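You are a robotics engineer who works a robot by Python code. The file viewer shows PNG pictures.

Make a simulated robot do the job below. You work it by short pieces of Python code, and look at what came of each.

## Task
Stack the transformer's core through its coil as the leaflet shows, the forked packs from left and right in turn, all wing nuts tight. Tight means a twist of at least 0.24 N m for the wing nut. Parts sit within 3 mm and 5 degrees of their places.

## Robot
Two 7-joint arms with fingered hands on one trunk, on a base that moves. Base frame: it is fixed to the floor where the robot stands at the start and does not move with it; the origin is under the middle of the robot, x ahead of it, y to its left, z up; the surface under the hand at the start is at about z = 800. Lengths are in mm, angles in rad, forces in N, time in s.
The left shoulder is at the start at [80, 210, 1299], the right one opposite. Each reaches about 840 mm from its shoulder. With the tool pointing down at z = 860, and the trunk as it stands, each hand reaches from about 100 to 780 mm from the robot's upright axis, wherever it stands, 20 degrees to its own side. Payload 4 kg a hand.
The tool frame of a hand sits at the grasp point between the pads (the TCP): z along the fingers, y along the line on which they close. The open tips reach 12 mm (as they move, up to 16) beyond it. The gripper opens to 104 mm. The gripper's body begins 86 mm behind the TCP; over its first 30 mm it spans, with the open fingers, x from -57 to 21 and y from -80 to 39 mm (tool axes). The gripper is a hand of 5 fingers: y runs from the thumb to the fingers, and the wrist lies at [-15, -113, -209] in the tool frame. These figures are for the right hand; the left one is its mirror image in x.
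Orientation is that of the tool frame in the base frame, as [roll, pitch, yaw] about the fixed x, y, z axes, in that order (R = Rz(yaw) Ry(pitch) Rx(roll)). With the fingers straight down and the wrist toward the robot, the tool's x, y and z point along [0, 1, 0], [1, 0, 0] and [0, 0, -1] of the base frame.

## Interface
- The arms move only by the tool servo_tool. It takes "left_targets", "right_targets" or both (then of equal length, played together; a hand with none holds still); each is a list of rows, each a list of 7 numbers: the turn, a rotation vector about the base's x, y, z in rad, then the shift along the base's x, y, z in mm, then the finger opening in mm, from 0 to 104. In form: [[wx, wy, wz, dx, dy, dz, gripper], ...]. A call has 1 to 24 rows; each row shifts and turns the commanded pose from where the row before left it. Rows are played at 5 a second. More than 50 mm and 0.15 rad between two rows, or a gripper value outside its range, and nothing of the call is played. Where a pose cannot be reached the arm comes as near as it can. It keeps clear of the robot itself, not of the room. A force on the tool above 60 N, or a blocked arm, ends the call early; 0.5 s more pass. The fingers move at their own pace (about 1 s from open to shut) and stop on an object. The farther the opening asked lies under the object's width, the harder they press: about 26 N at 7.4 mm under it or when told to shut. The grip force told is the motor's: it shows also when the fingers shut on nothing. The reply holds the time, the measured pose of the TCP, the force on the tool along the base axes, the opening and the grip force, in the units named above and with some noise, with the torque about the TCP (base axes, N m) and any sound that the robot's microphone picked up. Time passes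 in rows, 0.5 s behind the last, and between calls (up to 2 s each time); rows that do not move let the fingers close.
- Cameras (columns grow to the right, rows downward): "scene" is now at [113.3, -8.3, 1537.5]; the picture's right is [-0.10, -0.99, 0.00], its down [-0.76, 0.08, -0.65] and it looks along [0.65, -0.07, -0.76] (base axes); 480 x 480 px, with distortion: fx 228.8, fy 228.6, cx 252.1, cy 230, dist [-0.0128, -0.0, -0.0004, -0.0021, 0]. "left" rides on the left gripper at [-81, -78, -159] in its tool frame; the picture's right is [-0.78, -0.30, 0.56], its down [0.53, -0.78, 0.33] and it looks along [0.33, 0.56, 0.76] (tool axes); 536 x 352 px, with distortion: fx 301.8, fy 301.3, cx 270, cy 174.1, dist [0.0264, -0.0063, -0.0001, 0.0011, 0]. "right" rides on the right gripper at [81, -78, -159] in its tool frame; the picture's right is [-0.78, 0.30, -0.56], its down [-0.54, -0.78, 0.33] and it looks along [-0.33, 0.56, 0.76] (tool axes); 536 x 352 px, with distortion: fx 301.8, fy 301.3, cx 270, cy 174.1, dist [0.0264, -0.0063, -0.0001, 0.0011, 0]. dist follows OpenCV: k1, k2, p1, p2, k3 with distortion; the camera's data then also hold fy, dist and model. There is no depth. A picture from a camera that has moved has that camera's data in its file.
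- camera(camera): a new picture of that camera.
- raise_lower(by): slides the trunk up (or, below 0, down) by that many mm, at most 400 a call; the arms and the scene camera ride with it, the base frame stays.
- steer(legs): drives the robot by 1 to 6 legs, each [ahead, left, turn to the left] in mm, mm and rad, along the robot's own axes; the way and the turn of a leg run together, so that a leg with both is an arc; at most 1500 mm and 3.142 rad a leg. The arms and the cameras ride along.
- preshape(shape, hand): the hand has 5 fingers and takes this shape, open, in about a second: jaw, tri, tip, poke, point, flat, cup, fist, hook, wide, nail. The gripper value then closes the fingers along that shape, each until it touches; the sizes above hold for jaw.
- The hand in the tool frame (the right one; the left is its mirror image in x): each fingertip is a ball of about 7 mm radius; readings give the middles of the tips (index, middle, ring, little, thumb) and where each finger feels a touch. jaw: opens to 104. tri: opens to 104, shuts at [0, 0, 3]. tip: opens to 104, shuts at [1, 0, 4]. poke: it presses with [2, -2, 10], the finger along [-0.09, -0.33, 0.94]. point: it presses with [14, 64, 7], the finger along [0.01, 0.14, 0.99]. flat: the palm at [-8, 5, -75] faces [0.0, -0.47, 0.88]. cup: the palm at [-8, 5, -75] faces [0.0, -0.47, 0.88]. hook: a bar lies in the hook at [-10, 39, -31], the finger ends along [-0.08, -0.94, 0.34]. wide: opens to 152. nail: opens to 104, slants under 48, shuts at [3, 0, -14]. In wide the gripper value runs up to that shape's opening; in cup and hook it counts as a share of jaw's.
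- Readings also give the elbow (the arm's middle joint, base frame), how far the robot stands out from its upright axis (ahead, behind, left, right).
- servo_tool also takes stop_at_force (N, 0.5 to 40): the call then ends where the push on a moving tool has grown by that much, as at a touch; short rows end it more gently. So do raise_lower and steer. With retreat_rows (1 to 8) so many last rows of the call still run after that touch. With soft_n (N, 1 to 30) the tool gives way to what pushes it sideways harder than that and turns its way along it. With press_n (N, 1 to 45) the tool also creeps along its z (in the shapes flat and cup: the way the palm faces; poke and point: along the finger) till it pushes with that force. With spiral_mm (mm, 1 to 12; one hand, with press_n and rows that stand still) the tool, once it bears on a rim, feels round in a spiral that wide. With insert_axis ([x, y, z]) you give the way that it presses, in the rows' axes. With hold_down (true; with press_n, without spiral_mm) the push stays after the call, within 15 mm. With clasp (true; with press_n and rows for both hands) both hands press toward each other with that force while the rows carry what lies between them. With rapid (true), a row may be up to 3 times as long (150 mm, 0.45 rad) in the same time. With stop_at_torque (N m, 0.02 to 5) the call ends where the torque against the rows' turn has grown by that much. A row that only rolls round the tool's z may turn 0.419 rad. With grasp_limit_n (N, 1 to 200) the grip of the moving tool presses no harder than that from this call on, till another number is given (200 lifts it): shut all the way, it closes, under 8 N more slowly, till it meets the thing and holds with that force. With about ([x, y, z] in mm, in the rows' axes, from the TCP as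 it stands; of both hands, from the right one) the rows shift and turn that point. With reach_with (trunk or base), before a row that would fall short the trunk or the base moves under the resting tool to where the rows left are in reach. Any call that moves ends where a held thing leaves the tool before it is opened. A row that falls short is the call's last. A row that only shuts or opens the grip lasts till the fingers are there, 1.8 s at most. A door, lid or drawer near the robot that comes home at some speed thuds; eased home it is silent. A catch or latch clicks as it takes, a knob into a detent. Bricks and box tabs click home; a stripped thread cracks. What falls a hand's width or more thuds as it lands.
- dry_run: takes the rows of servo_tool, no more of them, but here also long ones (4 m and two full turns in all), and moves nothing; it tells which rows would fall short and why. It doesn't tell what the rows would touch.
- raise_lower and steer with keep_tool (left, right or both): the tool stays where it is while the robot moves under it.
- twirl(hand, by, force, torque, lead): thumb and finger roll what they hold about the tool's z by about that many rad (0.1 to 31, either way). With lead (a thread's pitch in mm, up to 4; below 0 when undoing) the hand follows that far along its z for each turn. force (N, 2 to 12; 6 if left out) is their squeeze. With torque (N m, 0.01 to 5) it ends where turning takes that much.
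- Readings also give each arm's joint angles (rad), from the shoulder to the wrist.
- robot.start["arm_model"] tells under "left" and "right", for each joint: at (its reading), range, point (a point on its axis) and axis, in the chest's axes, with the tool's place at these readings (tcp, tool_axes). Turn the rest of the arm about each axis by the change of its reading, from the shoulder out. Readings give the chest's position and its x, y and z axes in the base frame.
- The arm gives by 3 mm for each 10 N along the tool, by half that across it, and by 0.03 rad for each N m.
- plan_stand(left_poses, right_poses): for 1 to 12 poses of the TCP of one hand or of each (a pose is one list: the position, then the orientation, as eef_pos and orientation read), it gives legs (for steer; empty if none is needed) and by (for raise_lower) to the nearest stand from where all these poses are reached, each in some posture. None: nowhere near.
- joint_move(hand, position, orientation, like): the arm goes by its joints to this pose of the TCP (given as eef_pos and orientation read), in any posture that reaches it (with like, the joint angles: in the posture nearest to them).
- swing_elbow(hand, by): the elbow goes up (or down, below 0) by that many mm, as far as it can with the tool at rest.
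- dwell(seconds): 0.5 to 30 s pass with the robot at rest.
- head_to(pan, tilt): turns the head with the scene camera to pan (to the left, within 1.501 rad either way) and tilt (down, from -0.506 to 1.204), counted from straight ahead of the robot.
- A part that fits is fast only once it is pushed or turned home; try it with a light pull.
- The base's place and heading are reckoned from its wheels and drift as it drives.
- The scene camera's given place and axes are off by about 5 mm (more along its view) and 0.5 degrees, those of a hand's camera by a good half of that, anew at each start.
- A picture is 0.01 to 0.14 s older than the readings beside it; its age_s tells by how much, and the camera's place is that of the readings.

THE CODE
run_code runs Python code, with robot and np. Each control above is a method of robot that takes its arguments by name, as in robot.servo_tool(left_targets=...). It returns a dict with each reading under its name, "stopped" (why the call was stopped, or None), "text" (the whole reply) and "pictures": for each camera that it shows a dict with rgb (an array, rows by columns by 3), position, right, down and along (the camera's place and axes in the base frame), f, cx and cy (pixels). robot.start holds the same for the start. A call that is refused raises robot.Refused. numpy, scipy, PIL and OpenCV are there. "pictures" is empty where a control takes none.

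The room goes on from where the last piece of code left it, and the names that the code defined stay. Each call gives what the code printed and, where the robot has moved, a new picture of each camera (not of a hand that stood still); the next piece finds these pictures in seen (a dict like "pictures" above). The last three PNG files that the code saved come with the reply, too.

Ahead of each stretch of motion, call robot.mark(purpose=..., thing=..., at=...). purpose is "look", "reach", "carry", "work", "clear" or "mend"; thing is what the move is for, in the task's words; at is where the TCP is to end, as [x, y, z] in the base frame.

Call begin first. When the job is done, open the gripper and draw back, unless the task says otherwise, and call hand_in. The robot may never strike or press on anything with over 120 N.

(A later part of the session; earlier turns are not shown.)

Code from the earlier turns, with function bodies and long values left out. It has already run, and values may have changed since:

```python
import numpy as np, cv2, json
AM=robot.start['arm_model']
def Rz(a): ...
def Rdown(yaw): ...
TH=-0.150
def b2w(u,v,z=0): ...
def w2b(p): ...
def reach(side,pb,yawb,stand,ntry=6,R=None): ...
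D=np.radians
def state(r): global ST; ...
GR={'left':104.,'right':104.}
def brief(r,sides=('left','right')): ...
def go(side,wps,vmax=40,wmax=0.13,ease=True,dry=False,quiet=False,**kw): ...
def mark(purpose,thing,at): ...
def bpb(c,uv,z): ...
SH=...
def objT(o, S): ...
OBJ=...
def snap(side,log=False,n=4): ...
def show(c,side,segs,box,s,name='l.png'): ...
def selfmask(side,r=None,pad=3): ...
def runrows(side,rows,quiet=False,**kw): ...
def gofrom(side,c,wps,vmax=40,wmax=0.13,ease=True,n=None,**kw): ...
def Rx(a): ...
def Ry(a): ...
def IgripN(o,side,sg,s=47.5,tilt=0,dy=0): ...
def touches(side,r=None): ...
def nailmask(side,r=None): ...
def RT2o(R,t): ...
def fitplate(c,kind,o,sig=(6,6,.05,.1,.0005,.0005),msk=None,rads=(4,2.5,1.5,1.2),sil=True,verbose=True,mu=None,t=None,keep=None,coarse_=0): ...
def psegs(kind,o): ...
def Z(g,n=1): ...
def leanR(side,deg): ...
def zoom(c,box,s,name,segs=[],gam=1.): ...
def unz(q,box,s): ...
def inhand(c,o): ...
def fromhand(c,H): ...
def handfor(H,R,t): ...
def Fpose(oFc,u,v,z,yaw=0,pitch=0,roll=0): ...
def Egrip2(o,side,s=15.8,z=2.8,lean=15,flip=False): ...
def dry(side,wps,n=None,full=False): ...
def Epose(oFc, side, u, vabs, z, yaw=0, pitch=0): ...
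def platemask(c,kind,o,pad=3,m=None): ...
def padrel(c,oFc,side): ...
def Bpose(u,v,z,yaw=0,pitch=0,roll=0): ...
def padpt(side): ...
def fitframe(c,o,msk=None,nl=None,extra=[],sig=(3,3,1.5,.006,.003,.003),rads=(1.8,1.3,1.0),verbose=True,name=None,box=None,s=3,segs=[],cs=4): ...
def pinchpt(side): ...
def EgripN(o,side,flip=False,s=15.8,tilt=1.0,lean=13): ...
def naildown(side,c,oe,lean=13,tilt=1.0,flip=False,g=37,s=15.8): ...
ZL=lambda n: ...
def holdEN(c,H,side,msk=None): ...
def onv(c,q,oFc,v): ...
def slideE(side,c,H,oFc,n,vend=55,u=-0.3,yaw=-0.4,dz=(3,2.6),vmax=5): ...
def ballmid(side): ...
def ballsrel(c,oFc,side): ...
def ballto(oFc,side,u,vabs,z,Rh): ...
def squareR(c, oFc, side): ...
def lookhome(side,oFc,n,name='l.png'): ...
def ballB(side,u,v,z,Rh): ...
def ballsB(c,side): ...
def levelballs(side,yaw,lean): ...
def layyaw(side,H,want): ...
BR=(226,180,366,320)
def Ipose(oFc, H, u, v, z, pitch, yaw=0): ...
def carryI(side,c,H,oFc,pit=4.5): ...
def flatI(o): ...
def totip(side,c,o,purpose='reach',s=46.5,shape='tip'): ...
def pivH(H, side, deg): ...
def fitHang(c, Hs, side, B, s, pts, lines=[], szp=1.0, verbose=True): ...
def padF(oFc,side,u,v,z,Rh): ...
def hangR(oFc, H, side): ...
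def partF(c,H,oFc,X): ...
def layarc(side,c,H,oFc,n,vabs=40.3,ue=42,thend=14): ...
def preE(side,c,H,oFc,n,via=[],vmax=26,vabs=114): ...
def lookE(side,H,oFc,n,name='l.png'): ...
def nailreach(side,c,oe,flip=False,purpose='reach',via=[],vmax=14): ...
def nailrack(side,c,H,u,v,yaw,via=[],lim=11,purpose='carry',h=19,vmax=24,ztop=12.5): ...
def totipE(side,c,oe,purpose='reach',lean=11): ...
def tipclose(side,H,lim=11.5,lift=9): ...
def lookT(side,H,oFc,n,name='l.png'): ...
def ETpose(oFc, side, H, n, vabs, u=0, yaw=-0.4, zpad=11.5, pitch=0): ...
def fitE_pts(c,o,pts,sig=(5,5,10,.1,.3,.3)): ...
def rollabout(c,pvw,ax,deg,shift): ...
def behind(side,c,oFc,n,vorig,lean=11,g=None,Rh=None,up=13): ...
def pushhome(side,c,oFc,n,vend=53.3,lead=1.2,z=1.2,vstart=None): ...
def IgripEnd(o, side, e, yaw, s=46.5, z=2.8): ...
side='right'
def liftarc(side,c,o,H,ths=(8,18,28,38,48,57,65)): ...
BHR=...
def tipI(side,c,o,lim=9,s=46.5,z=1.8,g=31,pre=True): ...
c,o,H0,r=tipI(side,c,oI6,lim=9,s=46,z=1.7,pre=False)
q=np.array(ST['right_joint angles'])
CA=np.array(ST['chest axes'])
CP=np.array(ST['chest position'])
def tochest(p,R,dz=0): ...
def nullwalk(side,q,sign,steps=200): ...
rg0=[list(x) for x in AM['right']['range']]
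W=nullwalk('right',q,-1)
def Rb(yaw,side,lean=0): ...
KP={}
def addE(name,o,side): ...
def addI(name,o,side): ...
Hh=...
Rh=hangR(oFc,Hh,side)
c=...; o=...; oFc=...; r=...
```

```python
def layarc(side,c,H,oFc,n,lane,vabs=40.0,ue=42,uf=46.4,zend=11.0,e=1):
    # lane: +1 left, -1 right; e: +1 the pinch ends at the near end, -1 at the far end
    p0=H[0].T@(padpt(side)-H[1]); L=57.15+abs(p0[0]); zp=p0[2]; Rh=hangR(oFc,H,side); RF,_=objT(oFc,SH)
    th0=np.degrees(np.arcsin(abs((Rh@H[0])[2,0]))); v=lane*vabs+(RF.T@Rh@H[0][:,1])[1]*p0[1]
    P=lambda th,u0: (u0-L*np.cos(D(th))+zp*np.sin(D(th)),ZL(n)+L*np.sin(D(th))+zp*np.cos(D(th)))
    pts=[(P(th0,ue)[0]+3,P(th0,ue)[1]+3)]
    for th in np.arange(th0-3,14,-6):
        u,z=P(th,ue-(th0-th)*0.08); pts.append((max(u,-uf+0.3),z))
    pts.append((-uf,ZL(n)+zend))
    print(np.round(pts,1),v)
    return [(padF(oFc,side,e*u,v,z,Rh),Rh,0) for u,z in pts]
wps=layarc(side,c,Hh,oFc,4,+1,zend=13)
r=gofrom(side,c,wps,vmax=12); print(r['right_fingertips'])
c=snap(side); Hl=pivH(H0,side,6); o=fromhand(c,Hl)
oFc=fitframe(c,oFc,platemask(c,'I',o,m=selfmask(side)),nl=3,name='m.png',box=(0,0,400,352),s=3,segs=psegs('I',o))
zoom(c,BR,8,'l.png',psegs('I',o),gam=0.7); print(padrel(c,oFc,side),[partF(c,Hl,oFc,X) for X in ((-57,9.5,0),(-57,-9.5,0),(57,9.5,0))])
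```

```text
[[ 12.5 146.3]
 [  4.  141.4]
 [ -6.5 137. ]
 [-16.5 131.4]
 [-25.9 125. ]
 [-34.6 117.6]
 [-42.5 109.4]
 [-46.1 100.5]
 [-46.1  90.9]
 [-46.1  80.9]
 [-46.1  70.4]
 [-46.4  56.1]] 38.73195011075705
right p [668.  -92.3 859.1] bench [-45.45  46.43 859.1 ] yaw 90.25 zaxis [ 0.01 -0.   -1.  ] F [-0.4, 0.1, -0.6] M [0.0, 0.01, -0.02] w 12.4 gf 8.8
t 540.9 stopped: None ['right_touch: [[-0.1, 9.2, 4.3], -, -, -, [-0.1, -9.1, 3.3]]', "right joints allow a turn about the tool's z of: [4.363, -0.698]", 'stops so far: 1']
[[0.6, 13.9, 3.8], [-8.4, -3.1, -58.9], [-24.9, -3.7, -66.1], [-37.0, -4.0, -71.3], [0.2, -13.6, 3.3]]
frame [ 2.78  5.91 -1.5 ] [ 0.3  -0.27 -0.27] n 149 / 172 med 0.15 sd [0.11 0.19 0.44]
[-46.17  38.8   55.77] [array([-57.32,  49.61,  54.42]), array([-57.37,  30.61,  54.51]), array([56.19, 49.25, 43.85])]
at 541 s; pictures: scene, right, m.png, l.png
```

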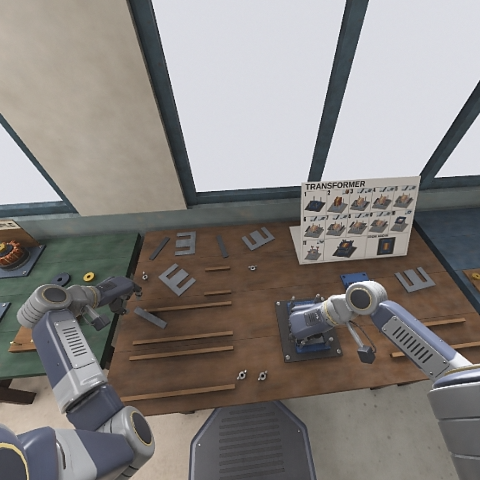

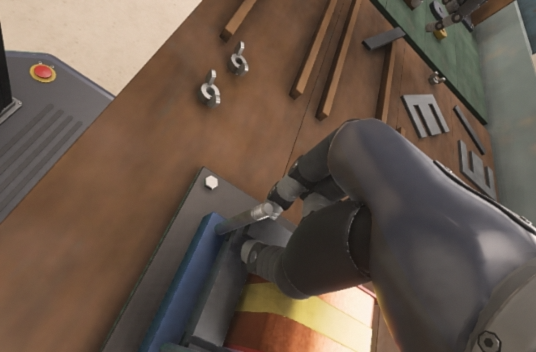

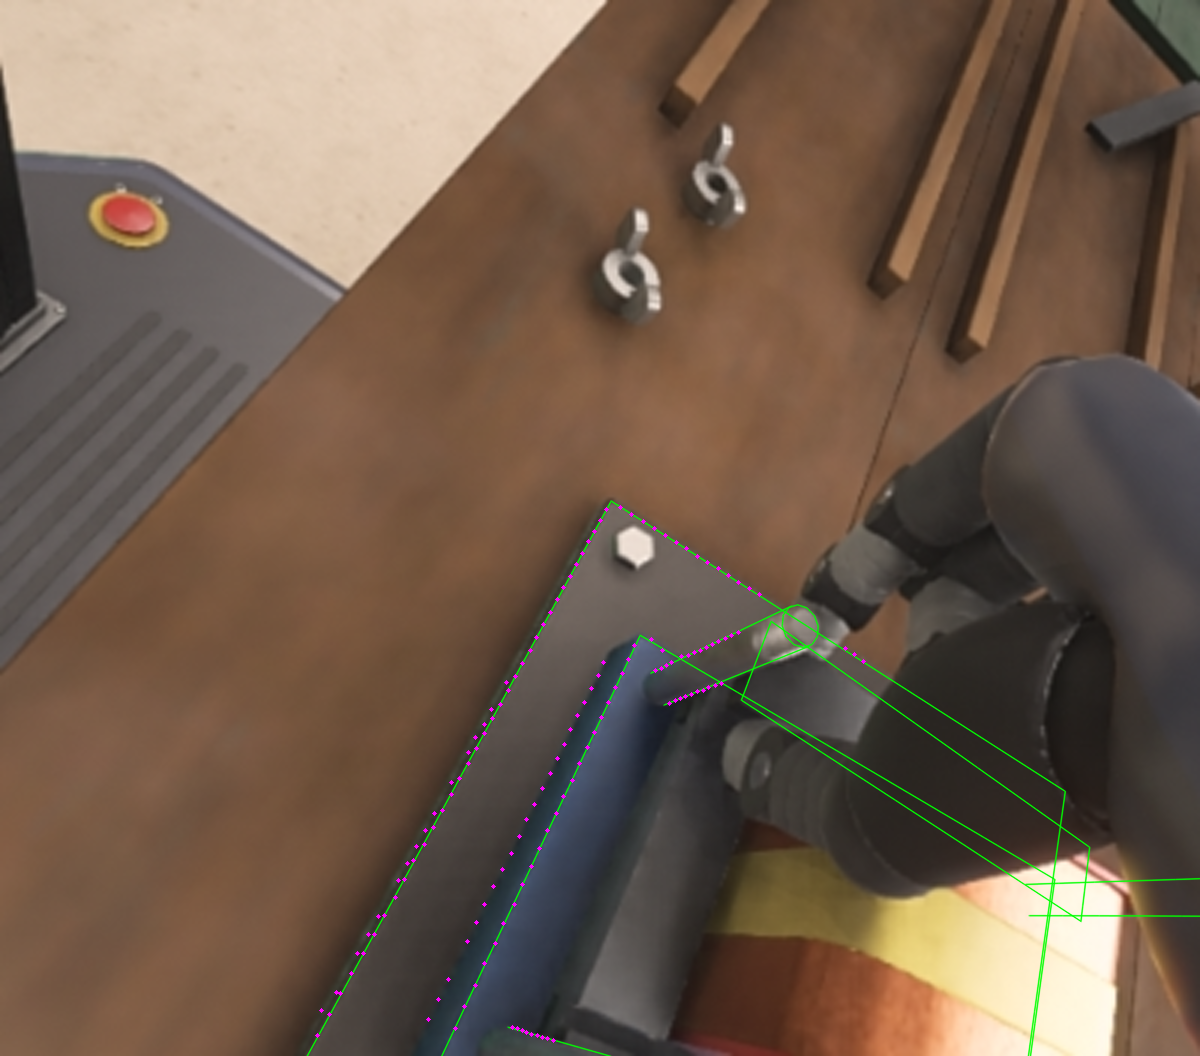

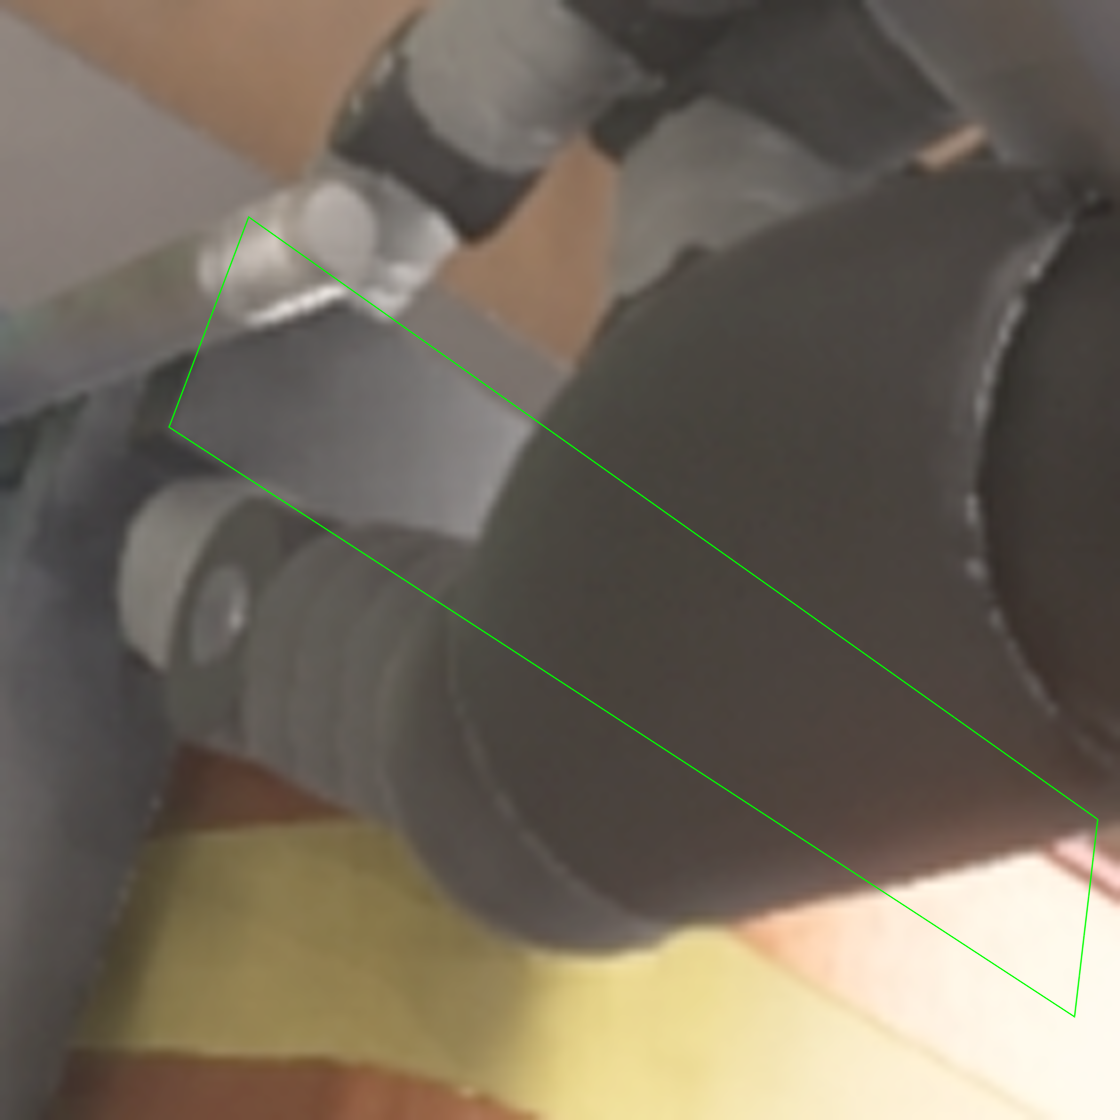

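```python
Rh=c['hR']
r=gofrom(side,c,[(padF(oFc,side,-46.2,38.7,ZL(4)+9.8,Rh),Rh,0)],n=2,stop_at_force=3); touches(side,r)
r=runrows(side,Z(26,1))
c=snap(side); zoom(c,BR,8,'l.png',psegs('I',RT2o(*Fpose(oFc,0,40,ZL(4)))),gam=0.7)
mark('clear','straight pack',c['hp']+[0,0,65])
r=gofrom(side,c,[(c['hp']+[0,0,8],Rh,26),(c['hp']+Rz(TH)@[-2,0,62],Rh,26)],vmax=25,quiet=True)
c=snap(side); zoom(c,(170,150,400,352),5,'m.png',psegs('I',RT2o(*Fpose(oFc,0,40,ZL(4)))),gam=0.7)
oE7=OBJ['E7'][1].copy(); oE7[2]=0
pg,Rg=EgripN(oE7,side)
def Ry_(yaw,side='right',lean=0): return Rz(TH)@Rdown(D(yaw))@leanR(side,-lean)
wps=[(b2w(-20,-90,925),Ry_(40),37),(b2w(30,-260,900),Ry_(-20,lean=6),37),(pg+[0,0,50],Rg,37),(pg,Rg,37)]
dry(side,wps); print(ST['right_joint angles'])
```

```text
right p [667.6 -92.6 856.2] bench [-45.8   46.07 856.2 ] yaw 90.25 zaxis [ 0.01 -0.   -1.  ] F [0.2, -0.2, 1.0] M [-0.03, 0.0, 0.01] w 14.4 gf 9.3
t 541.6 stopped: None ['right_touch: [[-0.4, 10.2, 4.5], -, -, -, [1.0, -9.8, 2.6]]', "right joints allow a turn about the tool's z of: [4.363, -0.698]", 'stops so far: 1']
  touch 0 [-0.4, 10.2, 4.5] bench [-45.39  56.26 851.68]
  touch 4 [1.0, -9.8, 2.6] bench [-46.72  36.26 853.61]
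right p [667.6 -92.5 856.3] bench [-45.81  46.17 856.3 ] yaw 90.25 zaxis [ 0.01 -0.   -1.  ] F [-0.4, 0.1, 0.1] M [0.0, 0.04, 0.0] w 23.6 gf 0.1
t 542.8 stopped: None ['left_mean force: [-0.02, -0.17, -0.08]', 'right_mean force: [-0.12, 0.03, 0.03]', "right joints allow a turn about the tool's z of: [4.363, -0.698]", 'stops so far: 1']
every row is in reach
[-1.497, -0.806, 1.19, 2.005, 1.306, -1.309, -1.14]
at 544 s; pictures: scene, right, l.png, m.png
```

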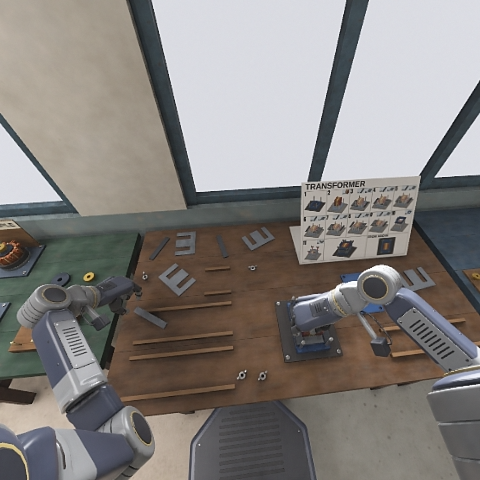

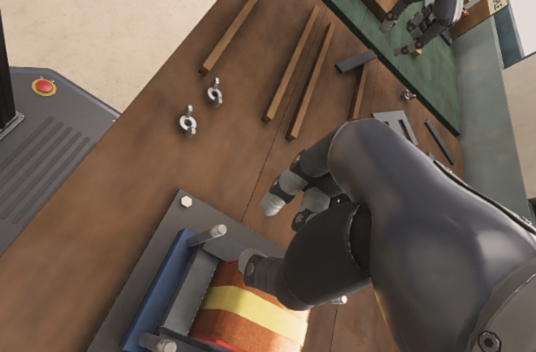

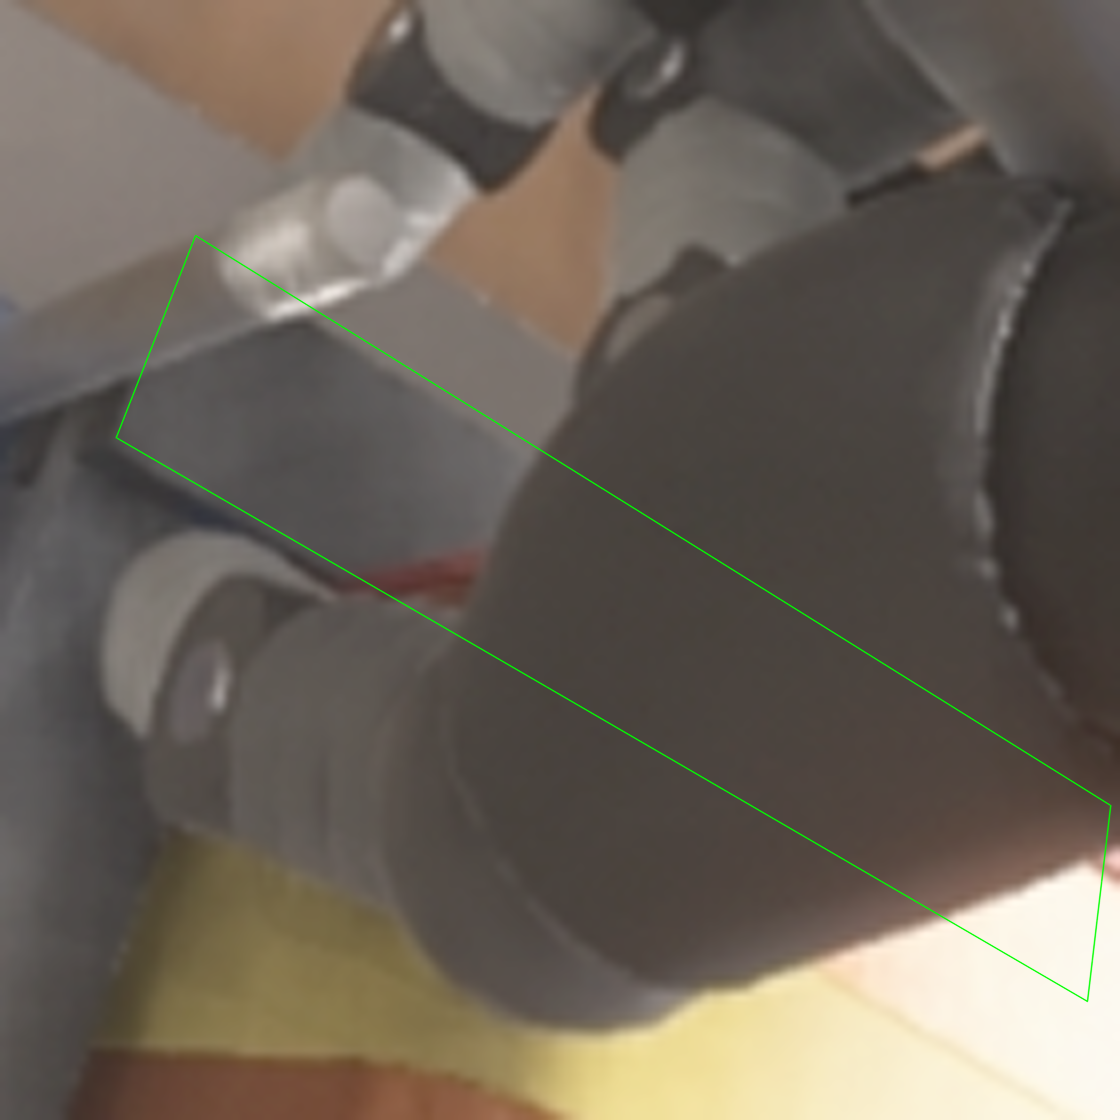

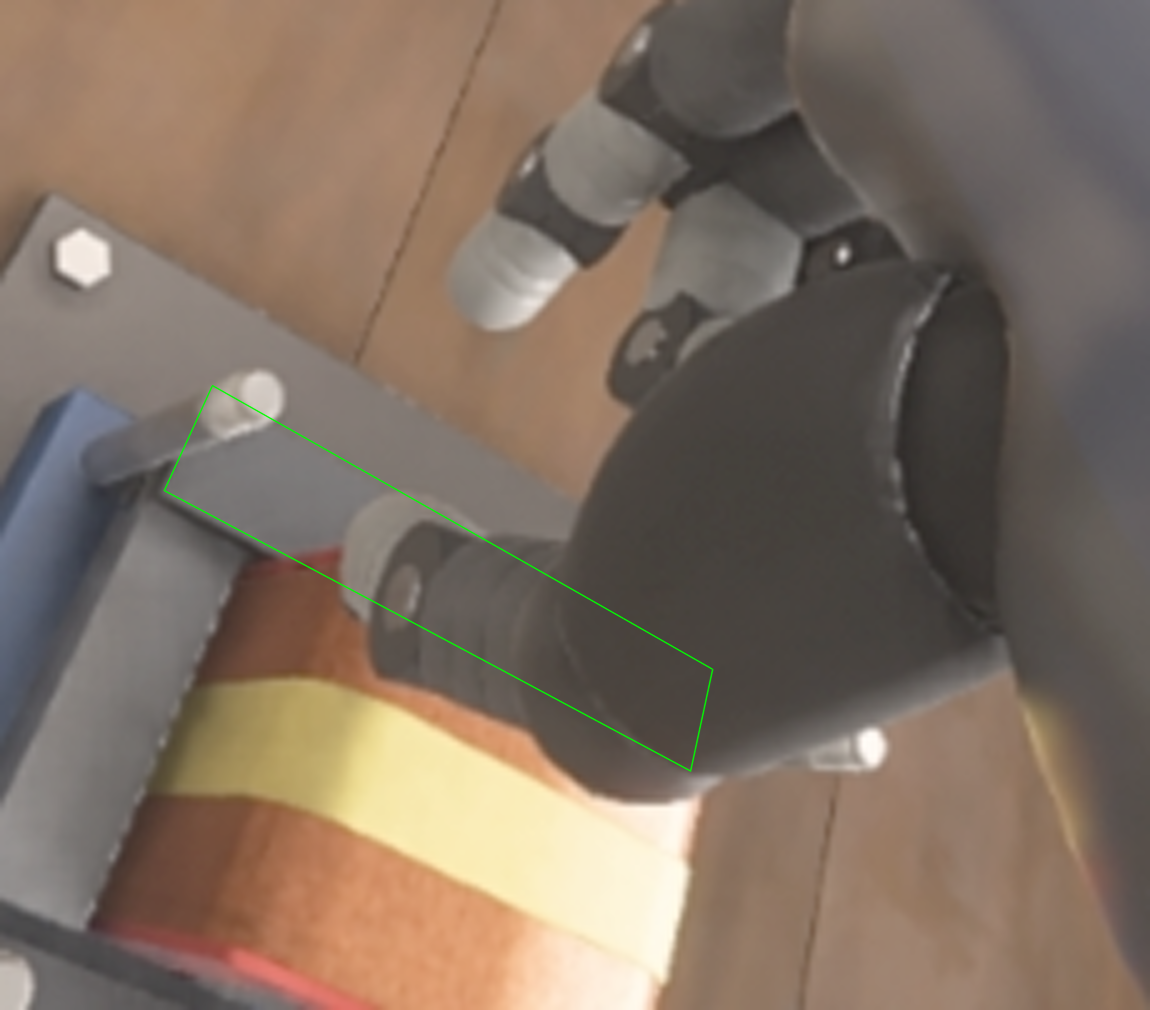

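```python
pr,Rr=Egrip2(np.array([-86,-425,12.5,0,0,0.]),side,lean=11)
dry(side,wps+[(pr+[0,0,10],Rr,37),(pr,Rr,37),(b2w(-40,-280,860),Ry_(-45,lean=11),37),(b2w(0,-100,858),Ry_(0,lean=11),37),(b2w(0,-40,858),Ry_(0,lean=11),37)])
mark('reach','forked pack',pg)
r=go(side,wps[:3],vmax=45,wmax=0.145)
r=state(robot.preshape(shape='nail',hand=side)); GR[side]=104
c=snap(side); oE7=fitplate(c,'E',oE7,sig=(4,4,1,.1,.01,.01),msk=nailmask(side),coarse_=6)
show(c,side,psegs('E',oE7),(100,100,400,352),3); print(ST['right_joint angles'])
```

```text
every row is in reach
right p [ 766.1 -578.8  842.5] bench [ 124.25 -419.95  842.5 ] yaw -80.76 zaxis [ 0.23  0.02 -0.97] F [0.1, -0.6, -0.4] M [-0.01, 0.02, 0.02] w 35.6 gf 0.1
t 549.7 stopped: None ["right joints allow a turn about the tool's z of: [0.175, -0.698]", 'stops so far: 1']
fit E [ 105.15 -420.99   -0.03] [ 8.84  0.15 -0.12] n 151 med 0.05 bias -0.04 sd [0.06 0.11 0.32] [0.06 0.25 0.25]
[-1.78, -0.757, 1.974, 0.997, 0.195, -0.909, 1.253]
at 551 s; pictures: scene, right, l.png
```

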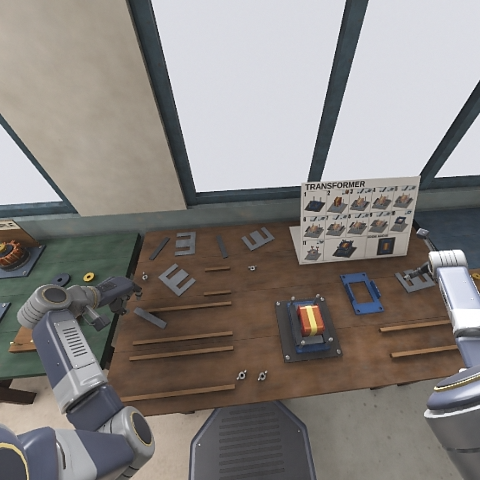

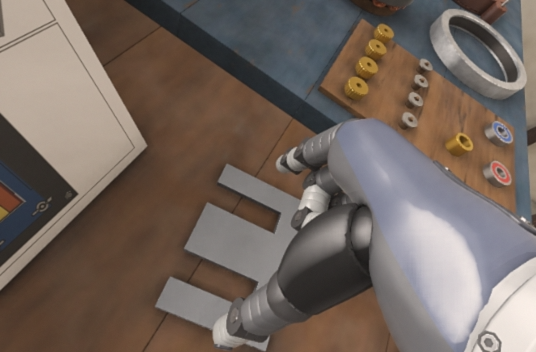

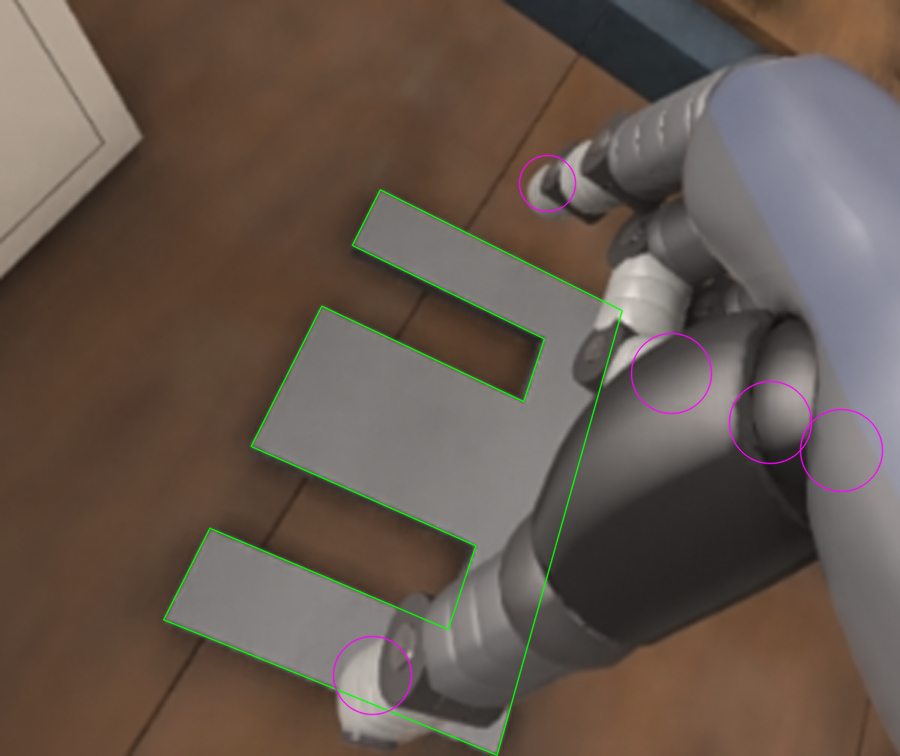

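```python
c,oe,H,r=nailreach(side,c,oE7,vmax=8)
pz=H[0].T@(pinchpt(side)-H[1])
if pz[2]<5.2 and abs(pz[0]-15.8)<1.5:
    r=nailrack(side,c,H,-82.5,-412,0,h=20,vmax=28)
    c=snap(side); oe=fitplate(c,'E',np.array([-82.5,-412,12.5,0,0,0.]),sig=(4,4,1,.08,.02,.02),msk=nailmask(side),coarse_=5)
show(c,side,psegs('E',oe),(100,100,400,352),3)
```

```text
fit E [ 103.96 -420.22   -1.16] [ 8.87  0.15 -0.09] n 131 med 0.06 bias -0.06 sd [0.06 0.09 0.22] [0.05 0.19 0.28]
fit E [ 104.88 -420.95   -2.95] [8.76 0.02 0.06] n 116 med 0.08 bias -0.06 sd [0.06 0.1  0.23] [0.06 0.19 0.33]
down: pinch in E [16.8  -0.19  3.55] [-1.6, -0.3, 5.2] [0.8, 26.0, -14.3] [1.0, -25.9, -14.9]
  touch in E [ 17.14 -38.45   6.58]
  touch in E [16.28 37.95  7.04]
 shut 33.5 10.9 [-0.9, -0.1, 3.3] [[-1.4, 19.2, -9.8], None, None, None, [-0.5, -18.8, -8.1]] None
right p [ 627.  -551.2  817.5] bench [ -17.41 -413.44  817.5 ] yaw -87.94 zaxis [ 0.23 -0.01 -0.97] F [-0.2, 0.8, -0.8] M [0.04, 0.02, 0.01] w 11.0 gf 0.1
t 558.1 stopped: stopped in row 8 (right hand): the held thing left the tool; the commanded pose is now the measured one ["right joints allow a turn about the tool's z of: [1.396, -0.698]", 'stops so far: 1', 'stopped in row 8 (right hand): the held thing left the tool; the commanded pose is now the measured one']
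fit E [ -83.31 -415.61   13.62] [-1.07  0.63  0.79] n 22 med 0.16 bias 0.02 sd [0.72 0.38 0.67] [0.64 0.63 0.6 ]
at 558 s; pictures: scene, right, l.png
```

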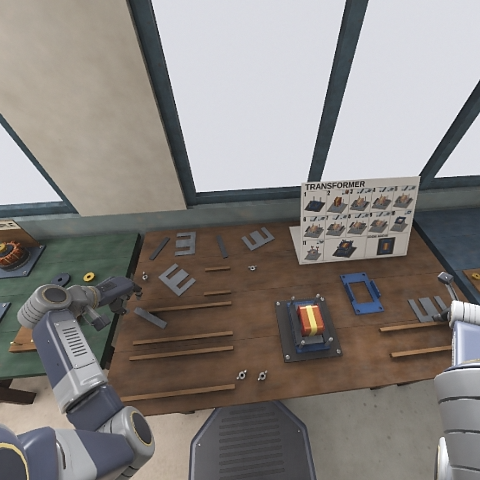

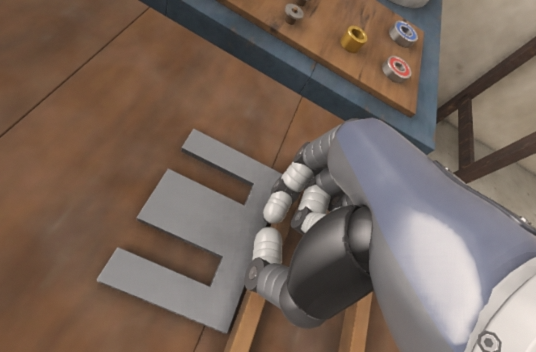

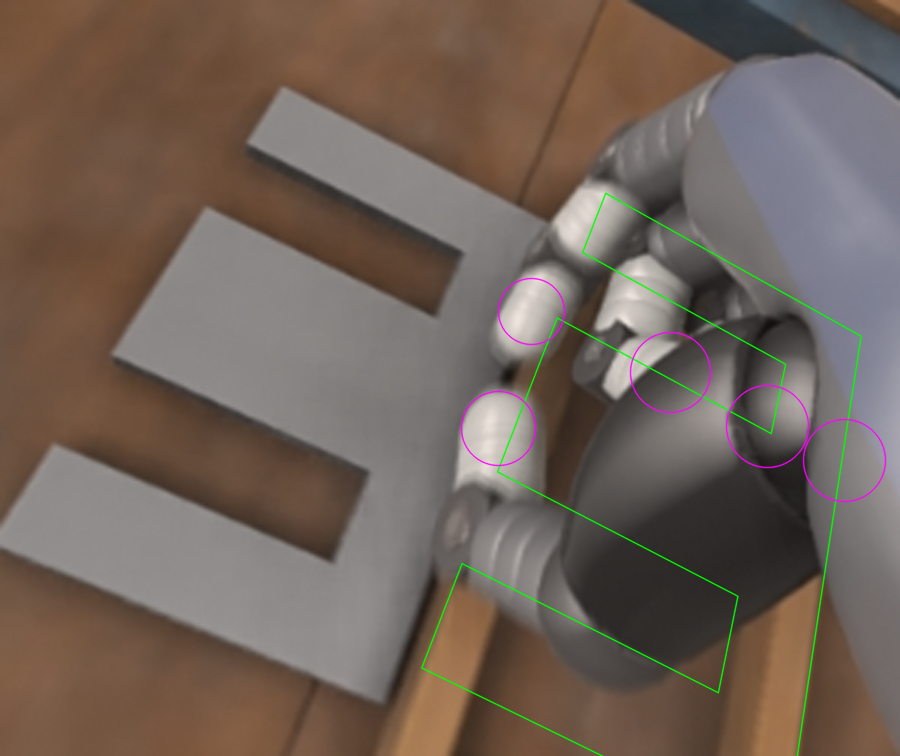

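```python
Bq=(100,100,400,352)
P=[bpb(c,unz(q,Bq,3),806) for q in ((283,87),(205,207),(112,354),(54,444),(384,703))]; print(P)
d=(P[2]-P[1])[:2]; yaw=np.arctan2(d[1],d[0])-np.pi/2; tipm=(P[1]+P[2])[:2]/2
oE7=fitplate(c,'E',np.array([*(tipm-57.15*np.array([np.cos(yaw),np.sin(yaw)])),-1,yaw,0,0]),sig=(3,3,1.5,.05,.02,.02),msk=nailmask(side),coarse_=3)
print('strips',[bpb(c,unz(q,Bq,3),812.5+oE7[2]) for q in ((450,592),(497,612),(396,750),(443,750),(752,610),(815,600),(737,750),(797,750))])
show(c,side,psegs('E',oE7),Bq,3)
```

```text
[array([  53.65, -463.94,  806.  ]), array([  52.92, -426.3 ,  806.  ]), array([  51.73, -389.13,  806.  ]), array([  51.24, -369.92,  806.  ]), array([ -24.36, -353.5 ,  806.  ])]
fit E [  -4.14 -409.95   -1.77] [ 1.54 -0.09  0.04] n 191 med 0.06 bias -0.01 sd [0.04 0.06 0.2 ] [0.05 0.14 0.24]
strips [array([ -27.59, -374.95,  810.73]), array([ -37.89, -375.35,  810.73]), array([ -28.34, -347.23,  810.73]), array([ -36.53, -350.19,  810.73]), array([ -92.35, -398.41,  810.73]), array([-107.29, -406.91,  810.73]), array([ -94.58, -371.42,  810.73]), array([-108.07, -376.41,  810.73])]
at 558 s; pictures: l.png
```

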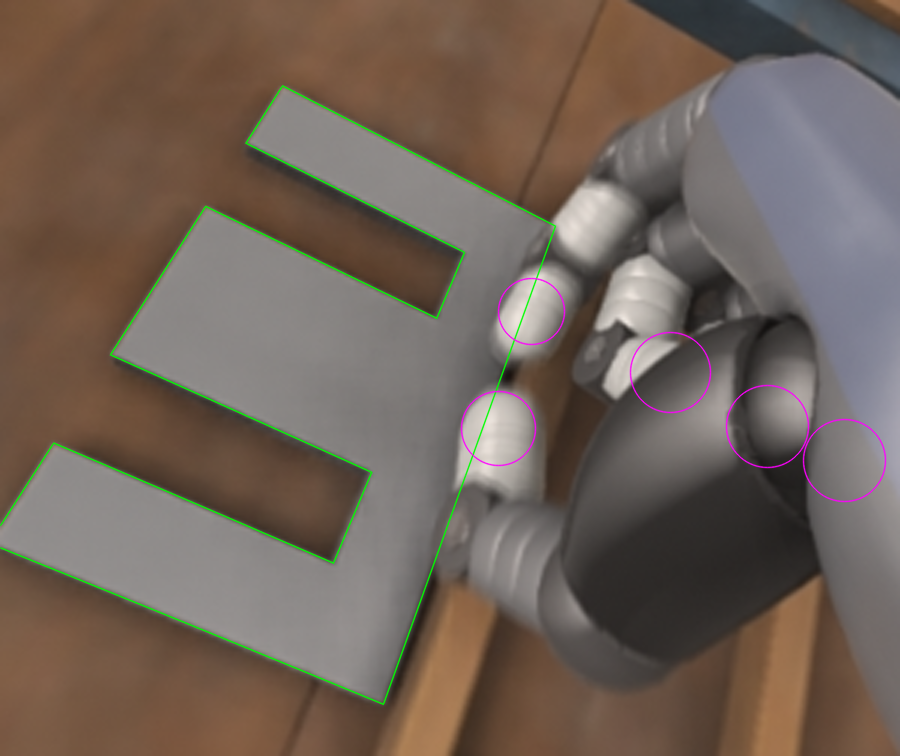

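```python
def nailreach(side,c,oe,flip=False,purpose='reach',via=[],vmax=14,s=15.2,h0=30):
    pg,Rg=EgripN(oe,side,flip=flip,s=s); mark(purpose,'forked pack',pg)
    r=gofrom(side,c,via+[(pg+[0,0,h0],Rg,37),(pg+[0,0,20],Rg,37)],vmax=vmax,quiet=True)
    if abs(r[side+'_gripper_width']-37)>3: r=runrows(side,Z(37,1),quiet=True)
    c=snap(side); oe=fitplate(c,'E',oe,sig=(3,3,1.2,.05,.01,.01),msk=nailmask(side),coarse_=3)
    return naildown(side,c,oe,flip=flip,s=s)
c,oe,H,r=nailreach(side,c,oE7,purpose='mend',vmax=10,s=14.8,h0=26)
pz=H[0].T@(pinchpt(side)-H[1])
if pz[2]<5.2 and 13.8<pz[0]<16.2:
    r=nailrack(side,c,H,-86.6,-410,0,h=23,vmax=18,ztop=10.6,purpose='mend')
    c=snap(side); oe=fitplate(c,'E',np.array([-86.6,-410,10.7,0,0,0.]),sig=(4,4,1.5,.08,.02,.02),msk=nailmask(side),coarse_=5)
show(c,side,psegs('E',oe),(100,100,400,352),3)
```

```text
fit E [  -3.22 -408.99   -0.63] [1.44 0.04 0.31] n 135 med 0.08 bias -0.08 sd [0.06 0.09 0.23] [0.06 0.19 0.28]
fit E [  -3.19 -409.86   -1.68] [1.53 0.07 0.18] n 126 med 0.07 bias -0.08 sd [0.06 0.09 0.21] [0.05 0.18 0.3 ]
down: pinch in E [14.78 -1.06  3.6 ] [-1.0, 0.3, 3.5] [2.2, 25.6, -14.2] [1.7, -26.3, -14.6]
  touch in E [15.49 37.8   7.24]
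 shut 32.3 10.9 [-1.4, 1.0, 3.0] [[-1.0, 18.6, -9.5], None, None, None, [-1.1, -20.1, -8.1]] None
right p [ 578.8 -540.7  811.2] bench [ -66.64 -410.27  811.2 ] yaw -89.92 zaxis [ 0.22 -0.02 -0.98] F [1.2, -1.1, 4.7] M [-0.01, 0.01, -0.02] w 32.0 gf 10.9
t 565.4 stopped: None ['right_touch: [[-0.3, 18.7, -8.1], -, -, -, [-2.3, -19.4, -7.4]]', "right joints allow a turn about the tool's z of: [1.92, -0.698]", 'stops so far: 1']
[1.0, -0.7, -0.7] None
fit E [ -87.23 -409.77   13.6 ] [ 0.36  0.97 -0.66] n 126 med 0.1 bias 0.09 sd [0.06 0.12 0.34] [0.05 0.25 0.28]
at 567 s; pictures: scene, right, l.png
```

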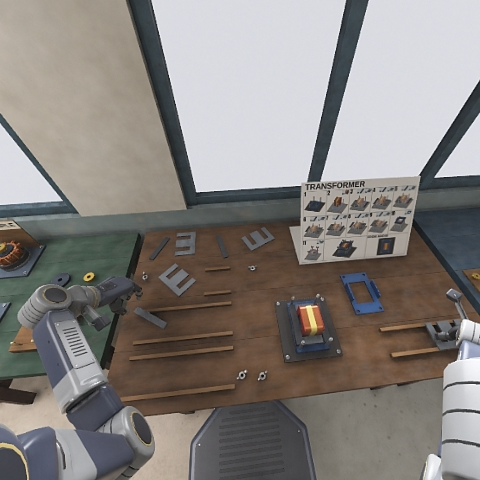

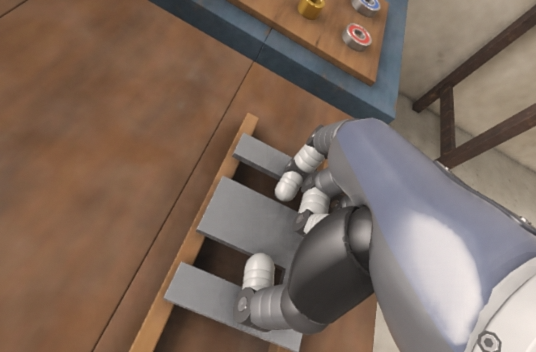

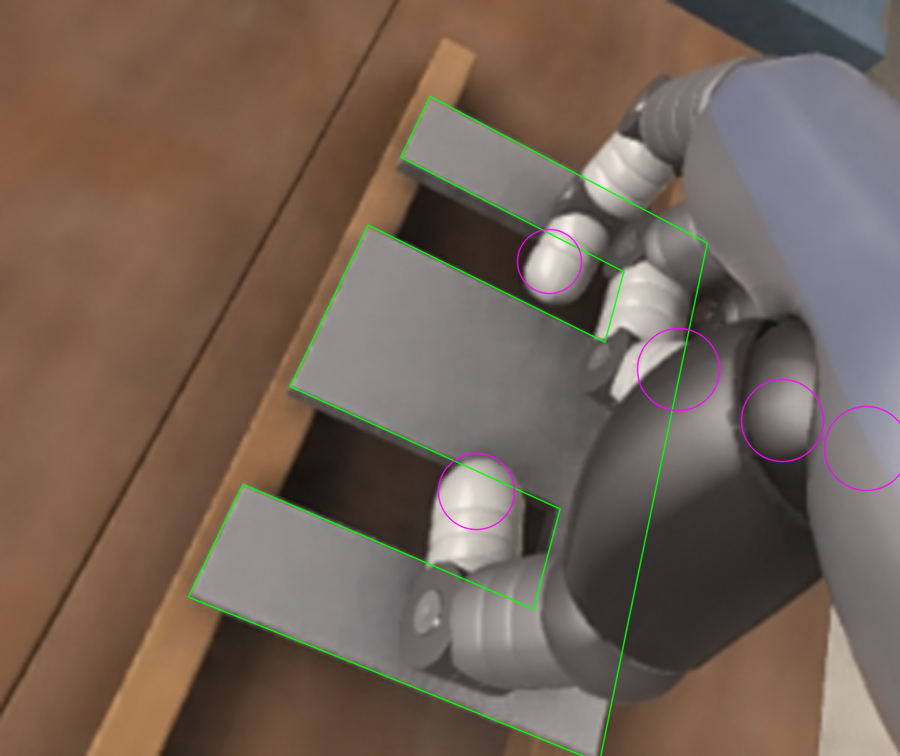

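```python
def tipdown2(side,c,oe,z=2.0,lean=11,s=15.6,g=39.5,roll=-1.0):
    def tgt(oe):
        pg,Rg=Egrip2(oe,side,s=s,lean=lean,z=z); pw=pg+Rg@padpt(side); Rg=Rg@Rx(D(roll)); return pw-Rg@padpt(side),Rg
    pg,Rg=tgt(oe)
    r=gofrom(side,c,[(pg+[0,0,17],Rg,g)],vmax=7,quiet=True)
    if abs(r[side+'_gripper_width']-g)>3.5: r=runrows(side,Z(g,1),quiet=True)
    c=snap(side); oe=fitplate(c,'E',oe,sig=(2,2,1.5,.05,.05,.05),msk=selfmask(side)); pg,Rg=tgt(oe)
    r=gofrom(side,c,[(pg+[0,0,10],Rg,g),(pg+[0,0,0.6],Rg,g)],vmax=4,stop_at_force=3.5,quiet=True)
    print('down',r['stopped'],r[side+'_ft_force'],r.get(side+'_touch'))
    for k in range(2):
        c=snap(side); oe=fitplate(c,'E',oe,sig=(2,2,1.5,.05,.05,.05),msk=selfmask(side)); H=inhand(c,oe); pz=H[0].T@(padpt(side)-H[1])
        print('pinch in E',pz,'thumb',H[0].T@(padpt(side)+[0,-19,-.4]-H[1]),'index',H[0].T@(padpt(side)+[0,19,.6]-H[1]))
        if k or (abs(pz[2]-z)<0.5 and abs(pz[0]-s)<1.0): break
        d=tgt(oe)[0]-c['hp']; r=runrows(side,[[0,0,0,*map(float,d),float(g)]],quiet=True)
    return c,oe,H,r
c,oe=totipE(side,c,oe,'reach')
c,oe,H,r=tipdown2(side,c,oe,z=2.0)
print(r['right_fingertips'],r['right_gripper_width'])
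show(c,side,psegs('E',oe),(100,100,400,352),3)
```

```text
fit E [ -86.43 -410.67   13.45] [ 0.37  0.46 -0.21] n 156 med 0.06 bias 0.02 sd [0.06 0.14 0.37] [0.06 0.27 0.25]
fit E [ -85.99 -410.01   12.57] [ 0.33  0.14 -0.14] n 139 med 0.08 bias -0.01 sd [0.07 0.11 0.22] [0.06 0.19 0.29]
down None [0.2, 0.1, -0.6] None
fit E [ -87.33 -409.71   13.08] [0.32 0.09 0.07] n 124 med 0.07 bias -0.04 sd [0.06 0.09 0.18] [0.05 0.16 0.27]
pinch in E [15.9  -0.36  3.11] thumb [15.74 18.64  3.2 ] index [ 16.11 -19.37   2.81]
fit E [ -87.47 -410.99   12.2 ] [0.37 0.07 0.18] n 128 med 0.07 bias -0.06 sd [0.06 0.09 0.18] [0.05 0.16 0.27]
pinch in E [15.8   0.06  1.9 ] thumb [15.65 19.06  2.  ] index [ 15.99 -18.95   1.6 ]
[[-0.1, 25.8, 5.0], [-9.1, -4.1, -47.2], [-25.2, -6.8, -54.8], [-36.1, -10.2, -62.3], [-0.6, -26.9, 3.6]] 39.9
at 573 s; pictures: scene, right, l.png
```

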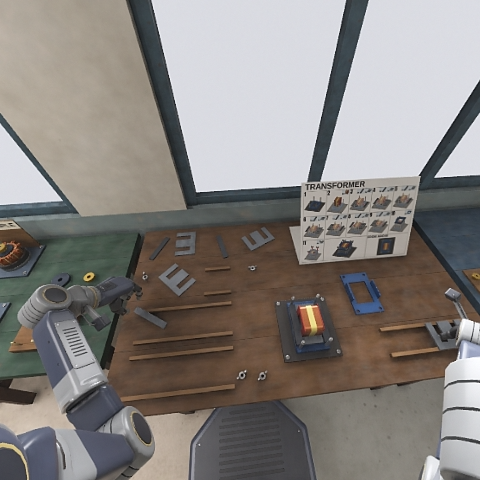

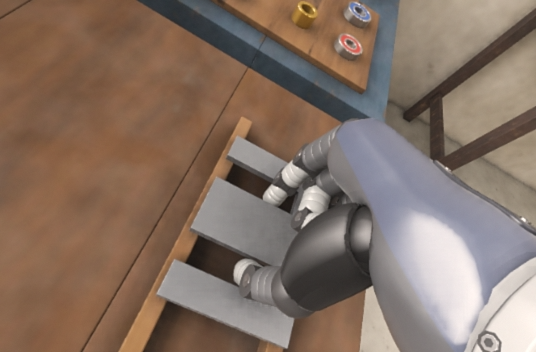

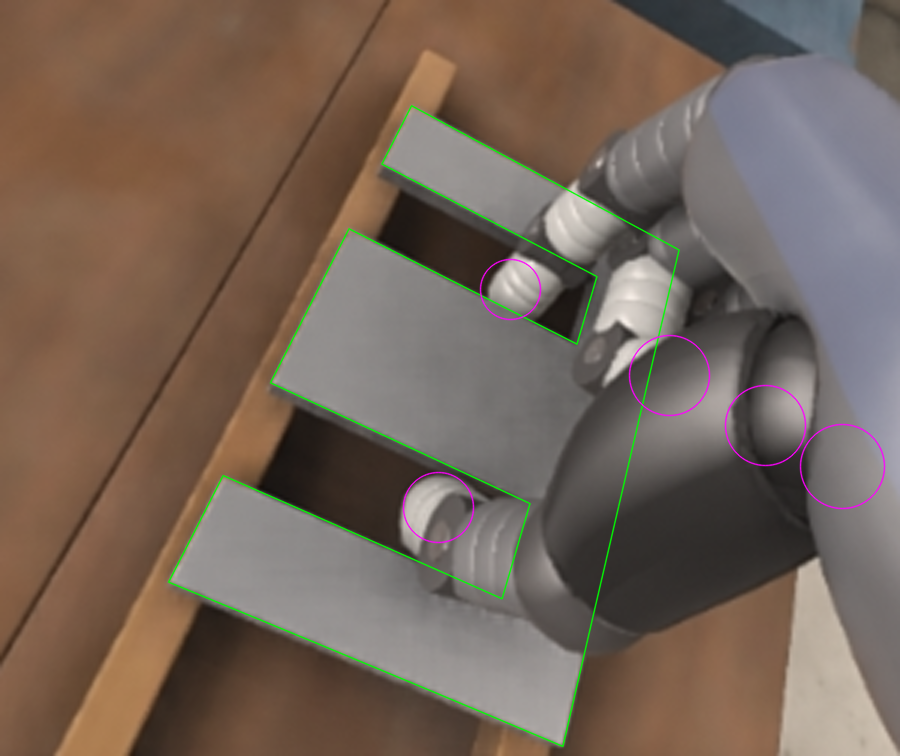

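```python
mark('carry','forked pack',Epose(oFc,side,0,40,ZL(4)+12)[1])
c,o,H,r=tipclose(side,H,lift=12)
pz=H[0].T@(padpt(side)-H[1]); print(r['right_fingertips'])
if -1.5<pz[2]<3.6 and r[side+'_gripper_force']>8:
    p0,R=ETpose(oFc,side,H,4,140); p1,_=ETpose(oFc,side,H,4,114)
    pa,Ra=handfor(H,*Bpose(-75,-370,44,18)); pb,Rb_=handfor(H,*Bpose(-25,-215,52,78))
    r=gofrom(side,c,[(pa,Ra,0),(pb,Rb_,0),(p0,R,0),(p1,R,0)],vmax=26,wmax=0.12)
    c,o,H,oFc=lookT(side,H,oFc,3)
else: show(c,side,psegs('E',o),(100,100,400,352),3)
```

```text
shut 34.1 11.4 [[-0.6, 18.9, 4.7], None, None, None, [-0.6, -19.0, 3.4]] [-0.4, -0.3, -0.6]
right p [ 574.  -541.6  829.9] bench [ -71.25 -411.87  829.9 ] yaw -89.46 zaxis [ 0.19 -0.04 -0.98] F [-0.4, 0.5, -3.5] M [0.0, -0.03, -0.01] w 34.2 gf 12.4
t 575.0 stopped: None ['right_touch: [[0.0, 19.0, 3.7], -, -, -, [-0.5, -19.1, 3.2]]', "right joints allow a turn about the tool's z of: [2.443, -0.698]", 'stops so far: 1']
fit E [ -86.62 -412.88   24.37] [ 1.31 -0.17 -0.09] n 122 med 0.07 bias -0.06 sd [0.06 0.11 0.18] [0.05 0.16 0.27]
pinch in E [16.02  0.32  1.81] lean 11.4
[[0.7, 23.7, 3.3], [-10.0, -3.4, -58.6], [-24.7, -6.0, -64.8], [-36.0, -7.2, -69.5], [-0.2, -24.0, 3.1]]
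right p [ 695.4 -233.2  858.8] bench [  2.7  -88.79 858.8 ] yaw -1.33 zaxis [ 0.05  0.18 -0.98] F [-0.5, -0.1, -2.2] M [0.04, 0.0, -0.01] w 34.0 gf 11.5
t 579.1 stopped: None ['right_touch: [[0.9, 19.7, 3.6], -, -, -, [1.3, -18.4, 3.6]]', "right joints allow a turn about the tool's z of: [2.094, -2.269]", 'stops so far: 1']
frame [-0.56  5.3  -0.8 ] [ 0.36 -0.04 -0.26] n 126 / 156 med 0.17 sd [0.07 0.09 0.29]
fit E [   1.3  -106.1    52.73] [87.44 -0.36 -0.22] n 136 med 0.08 bias 0.0 sd [0.09 0.07 0.18] [0.05 0.16 0.26]
pinch in E [15.37  0.75  2.44] lean 10.8
rel [   1.4  -111.44   53.44   87.08   -0.24   -0.1 ] pad [  1.43 -96.07  55.94]
at 579 s; pictures: scene, right, l.png
```

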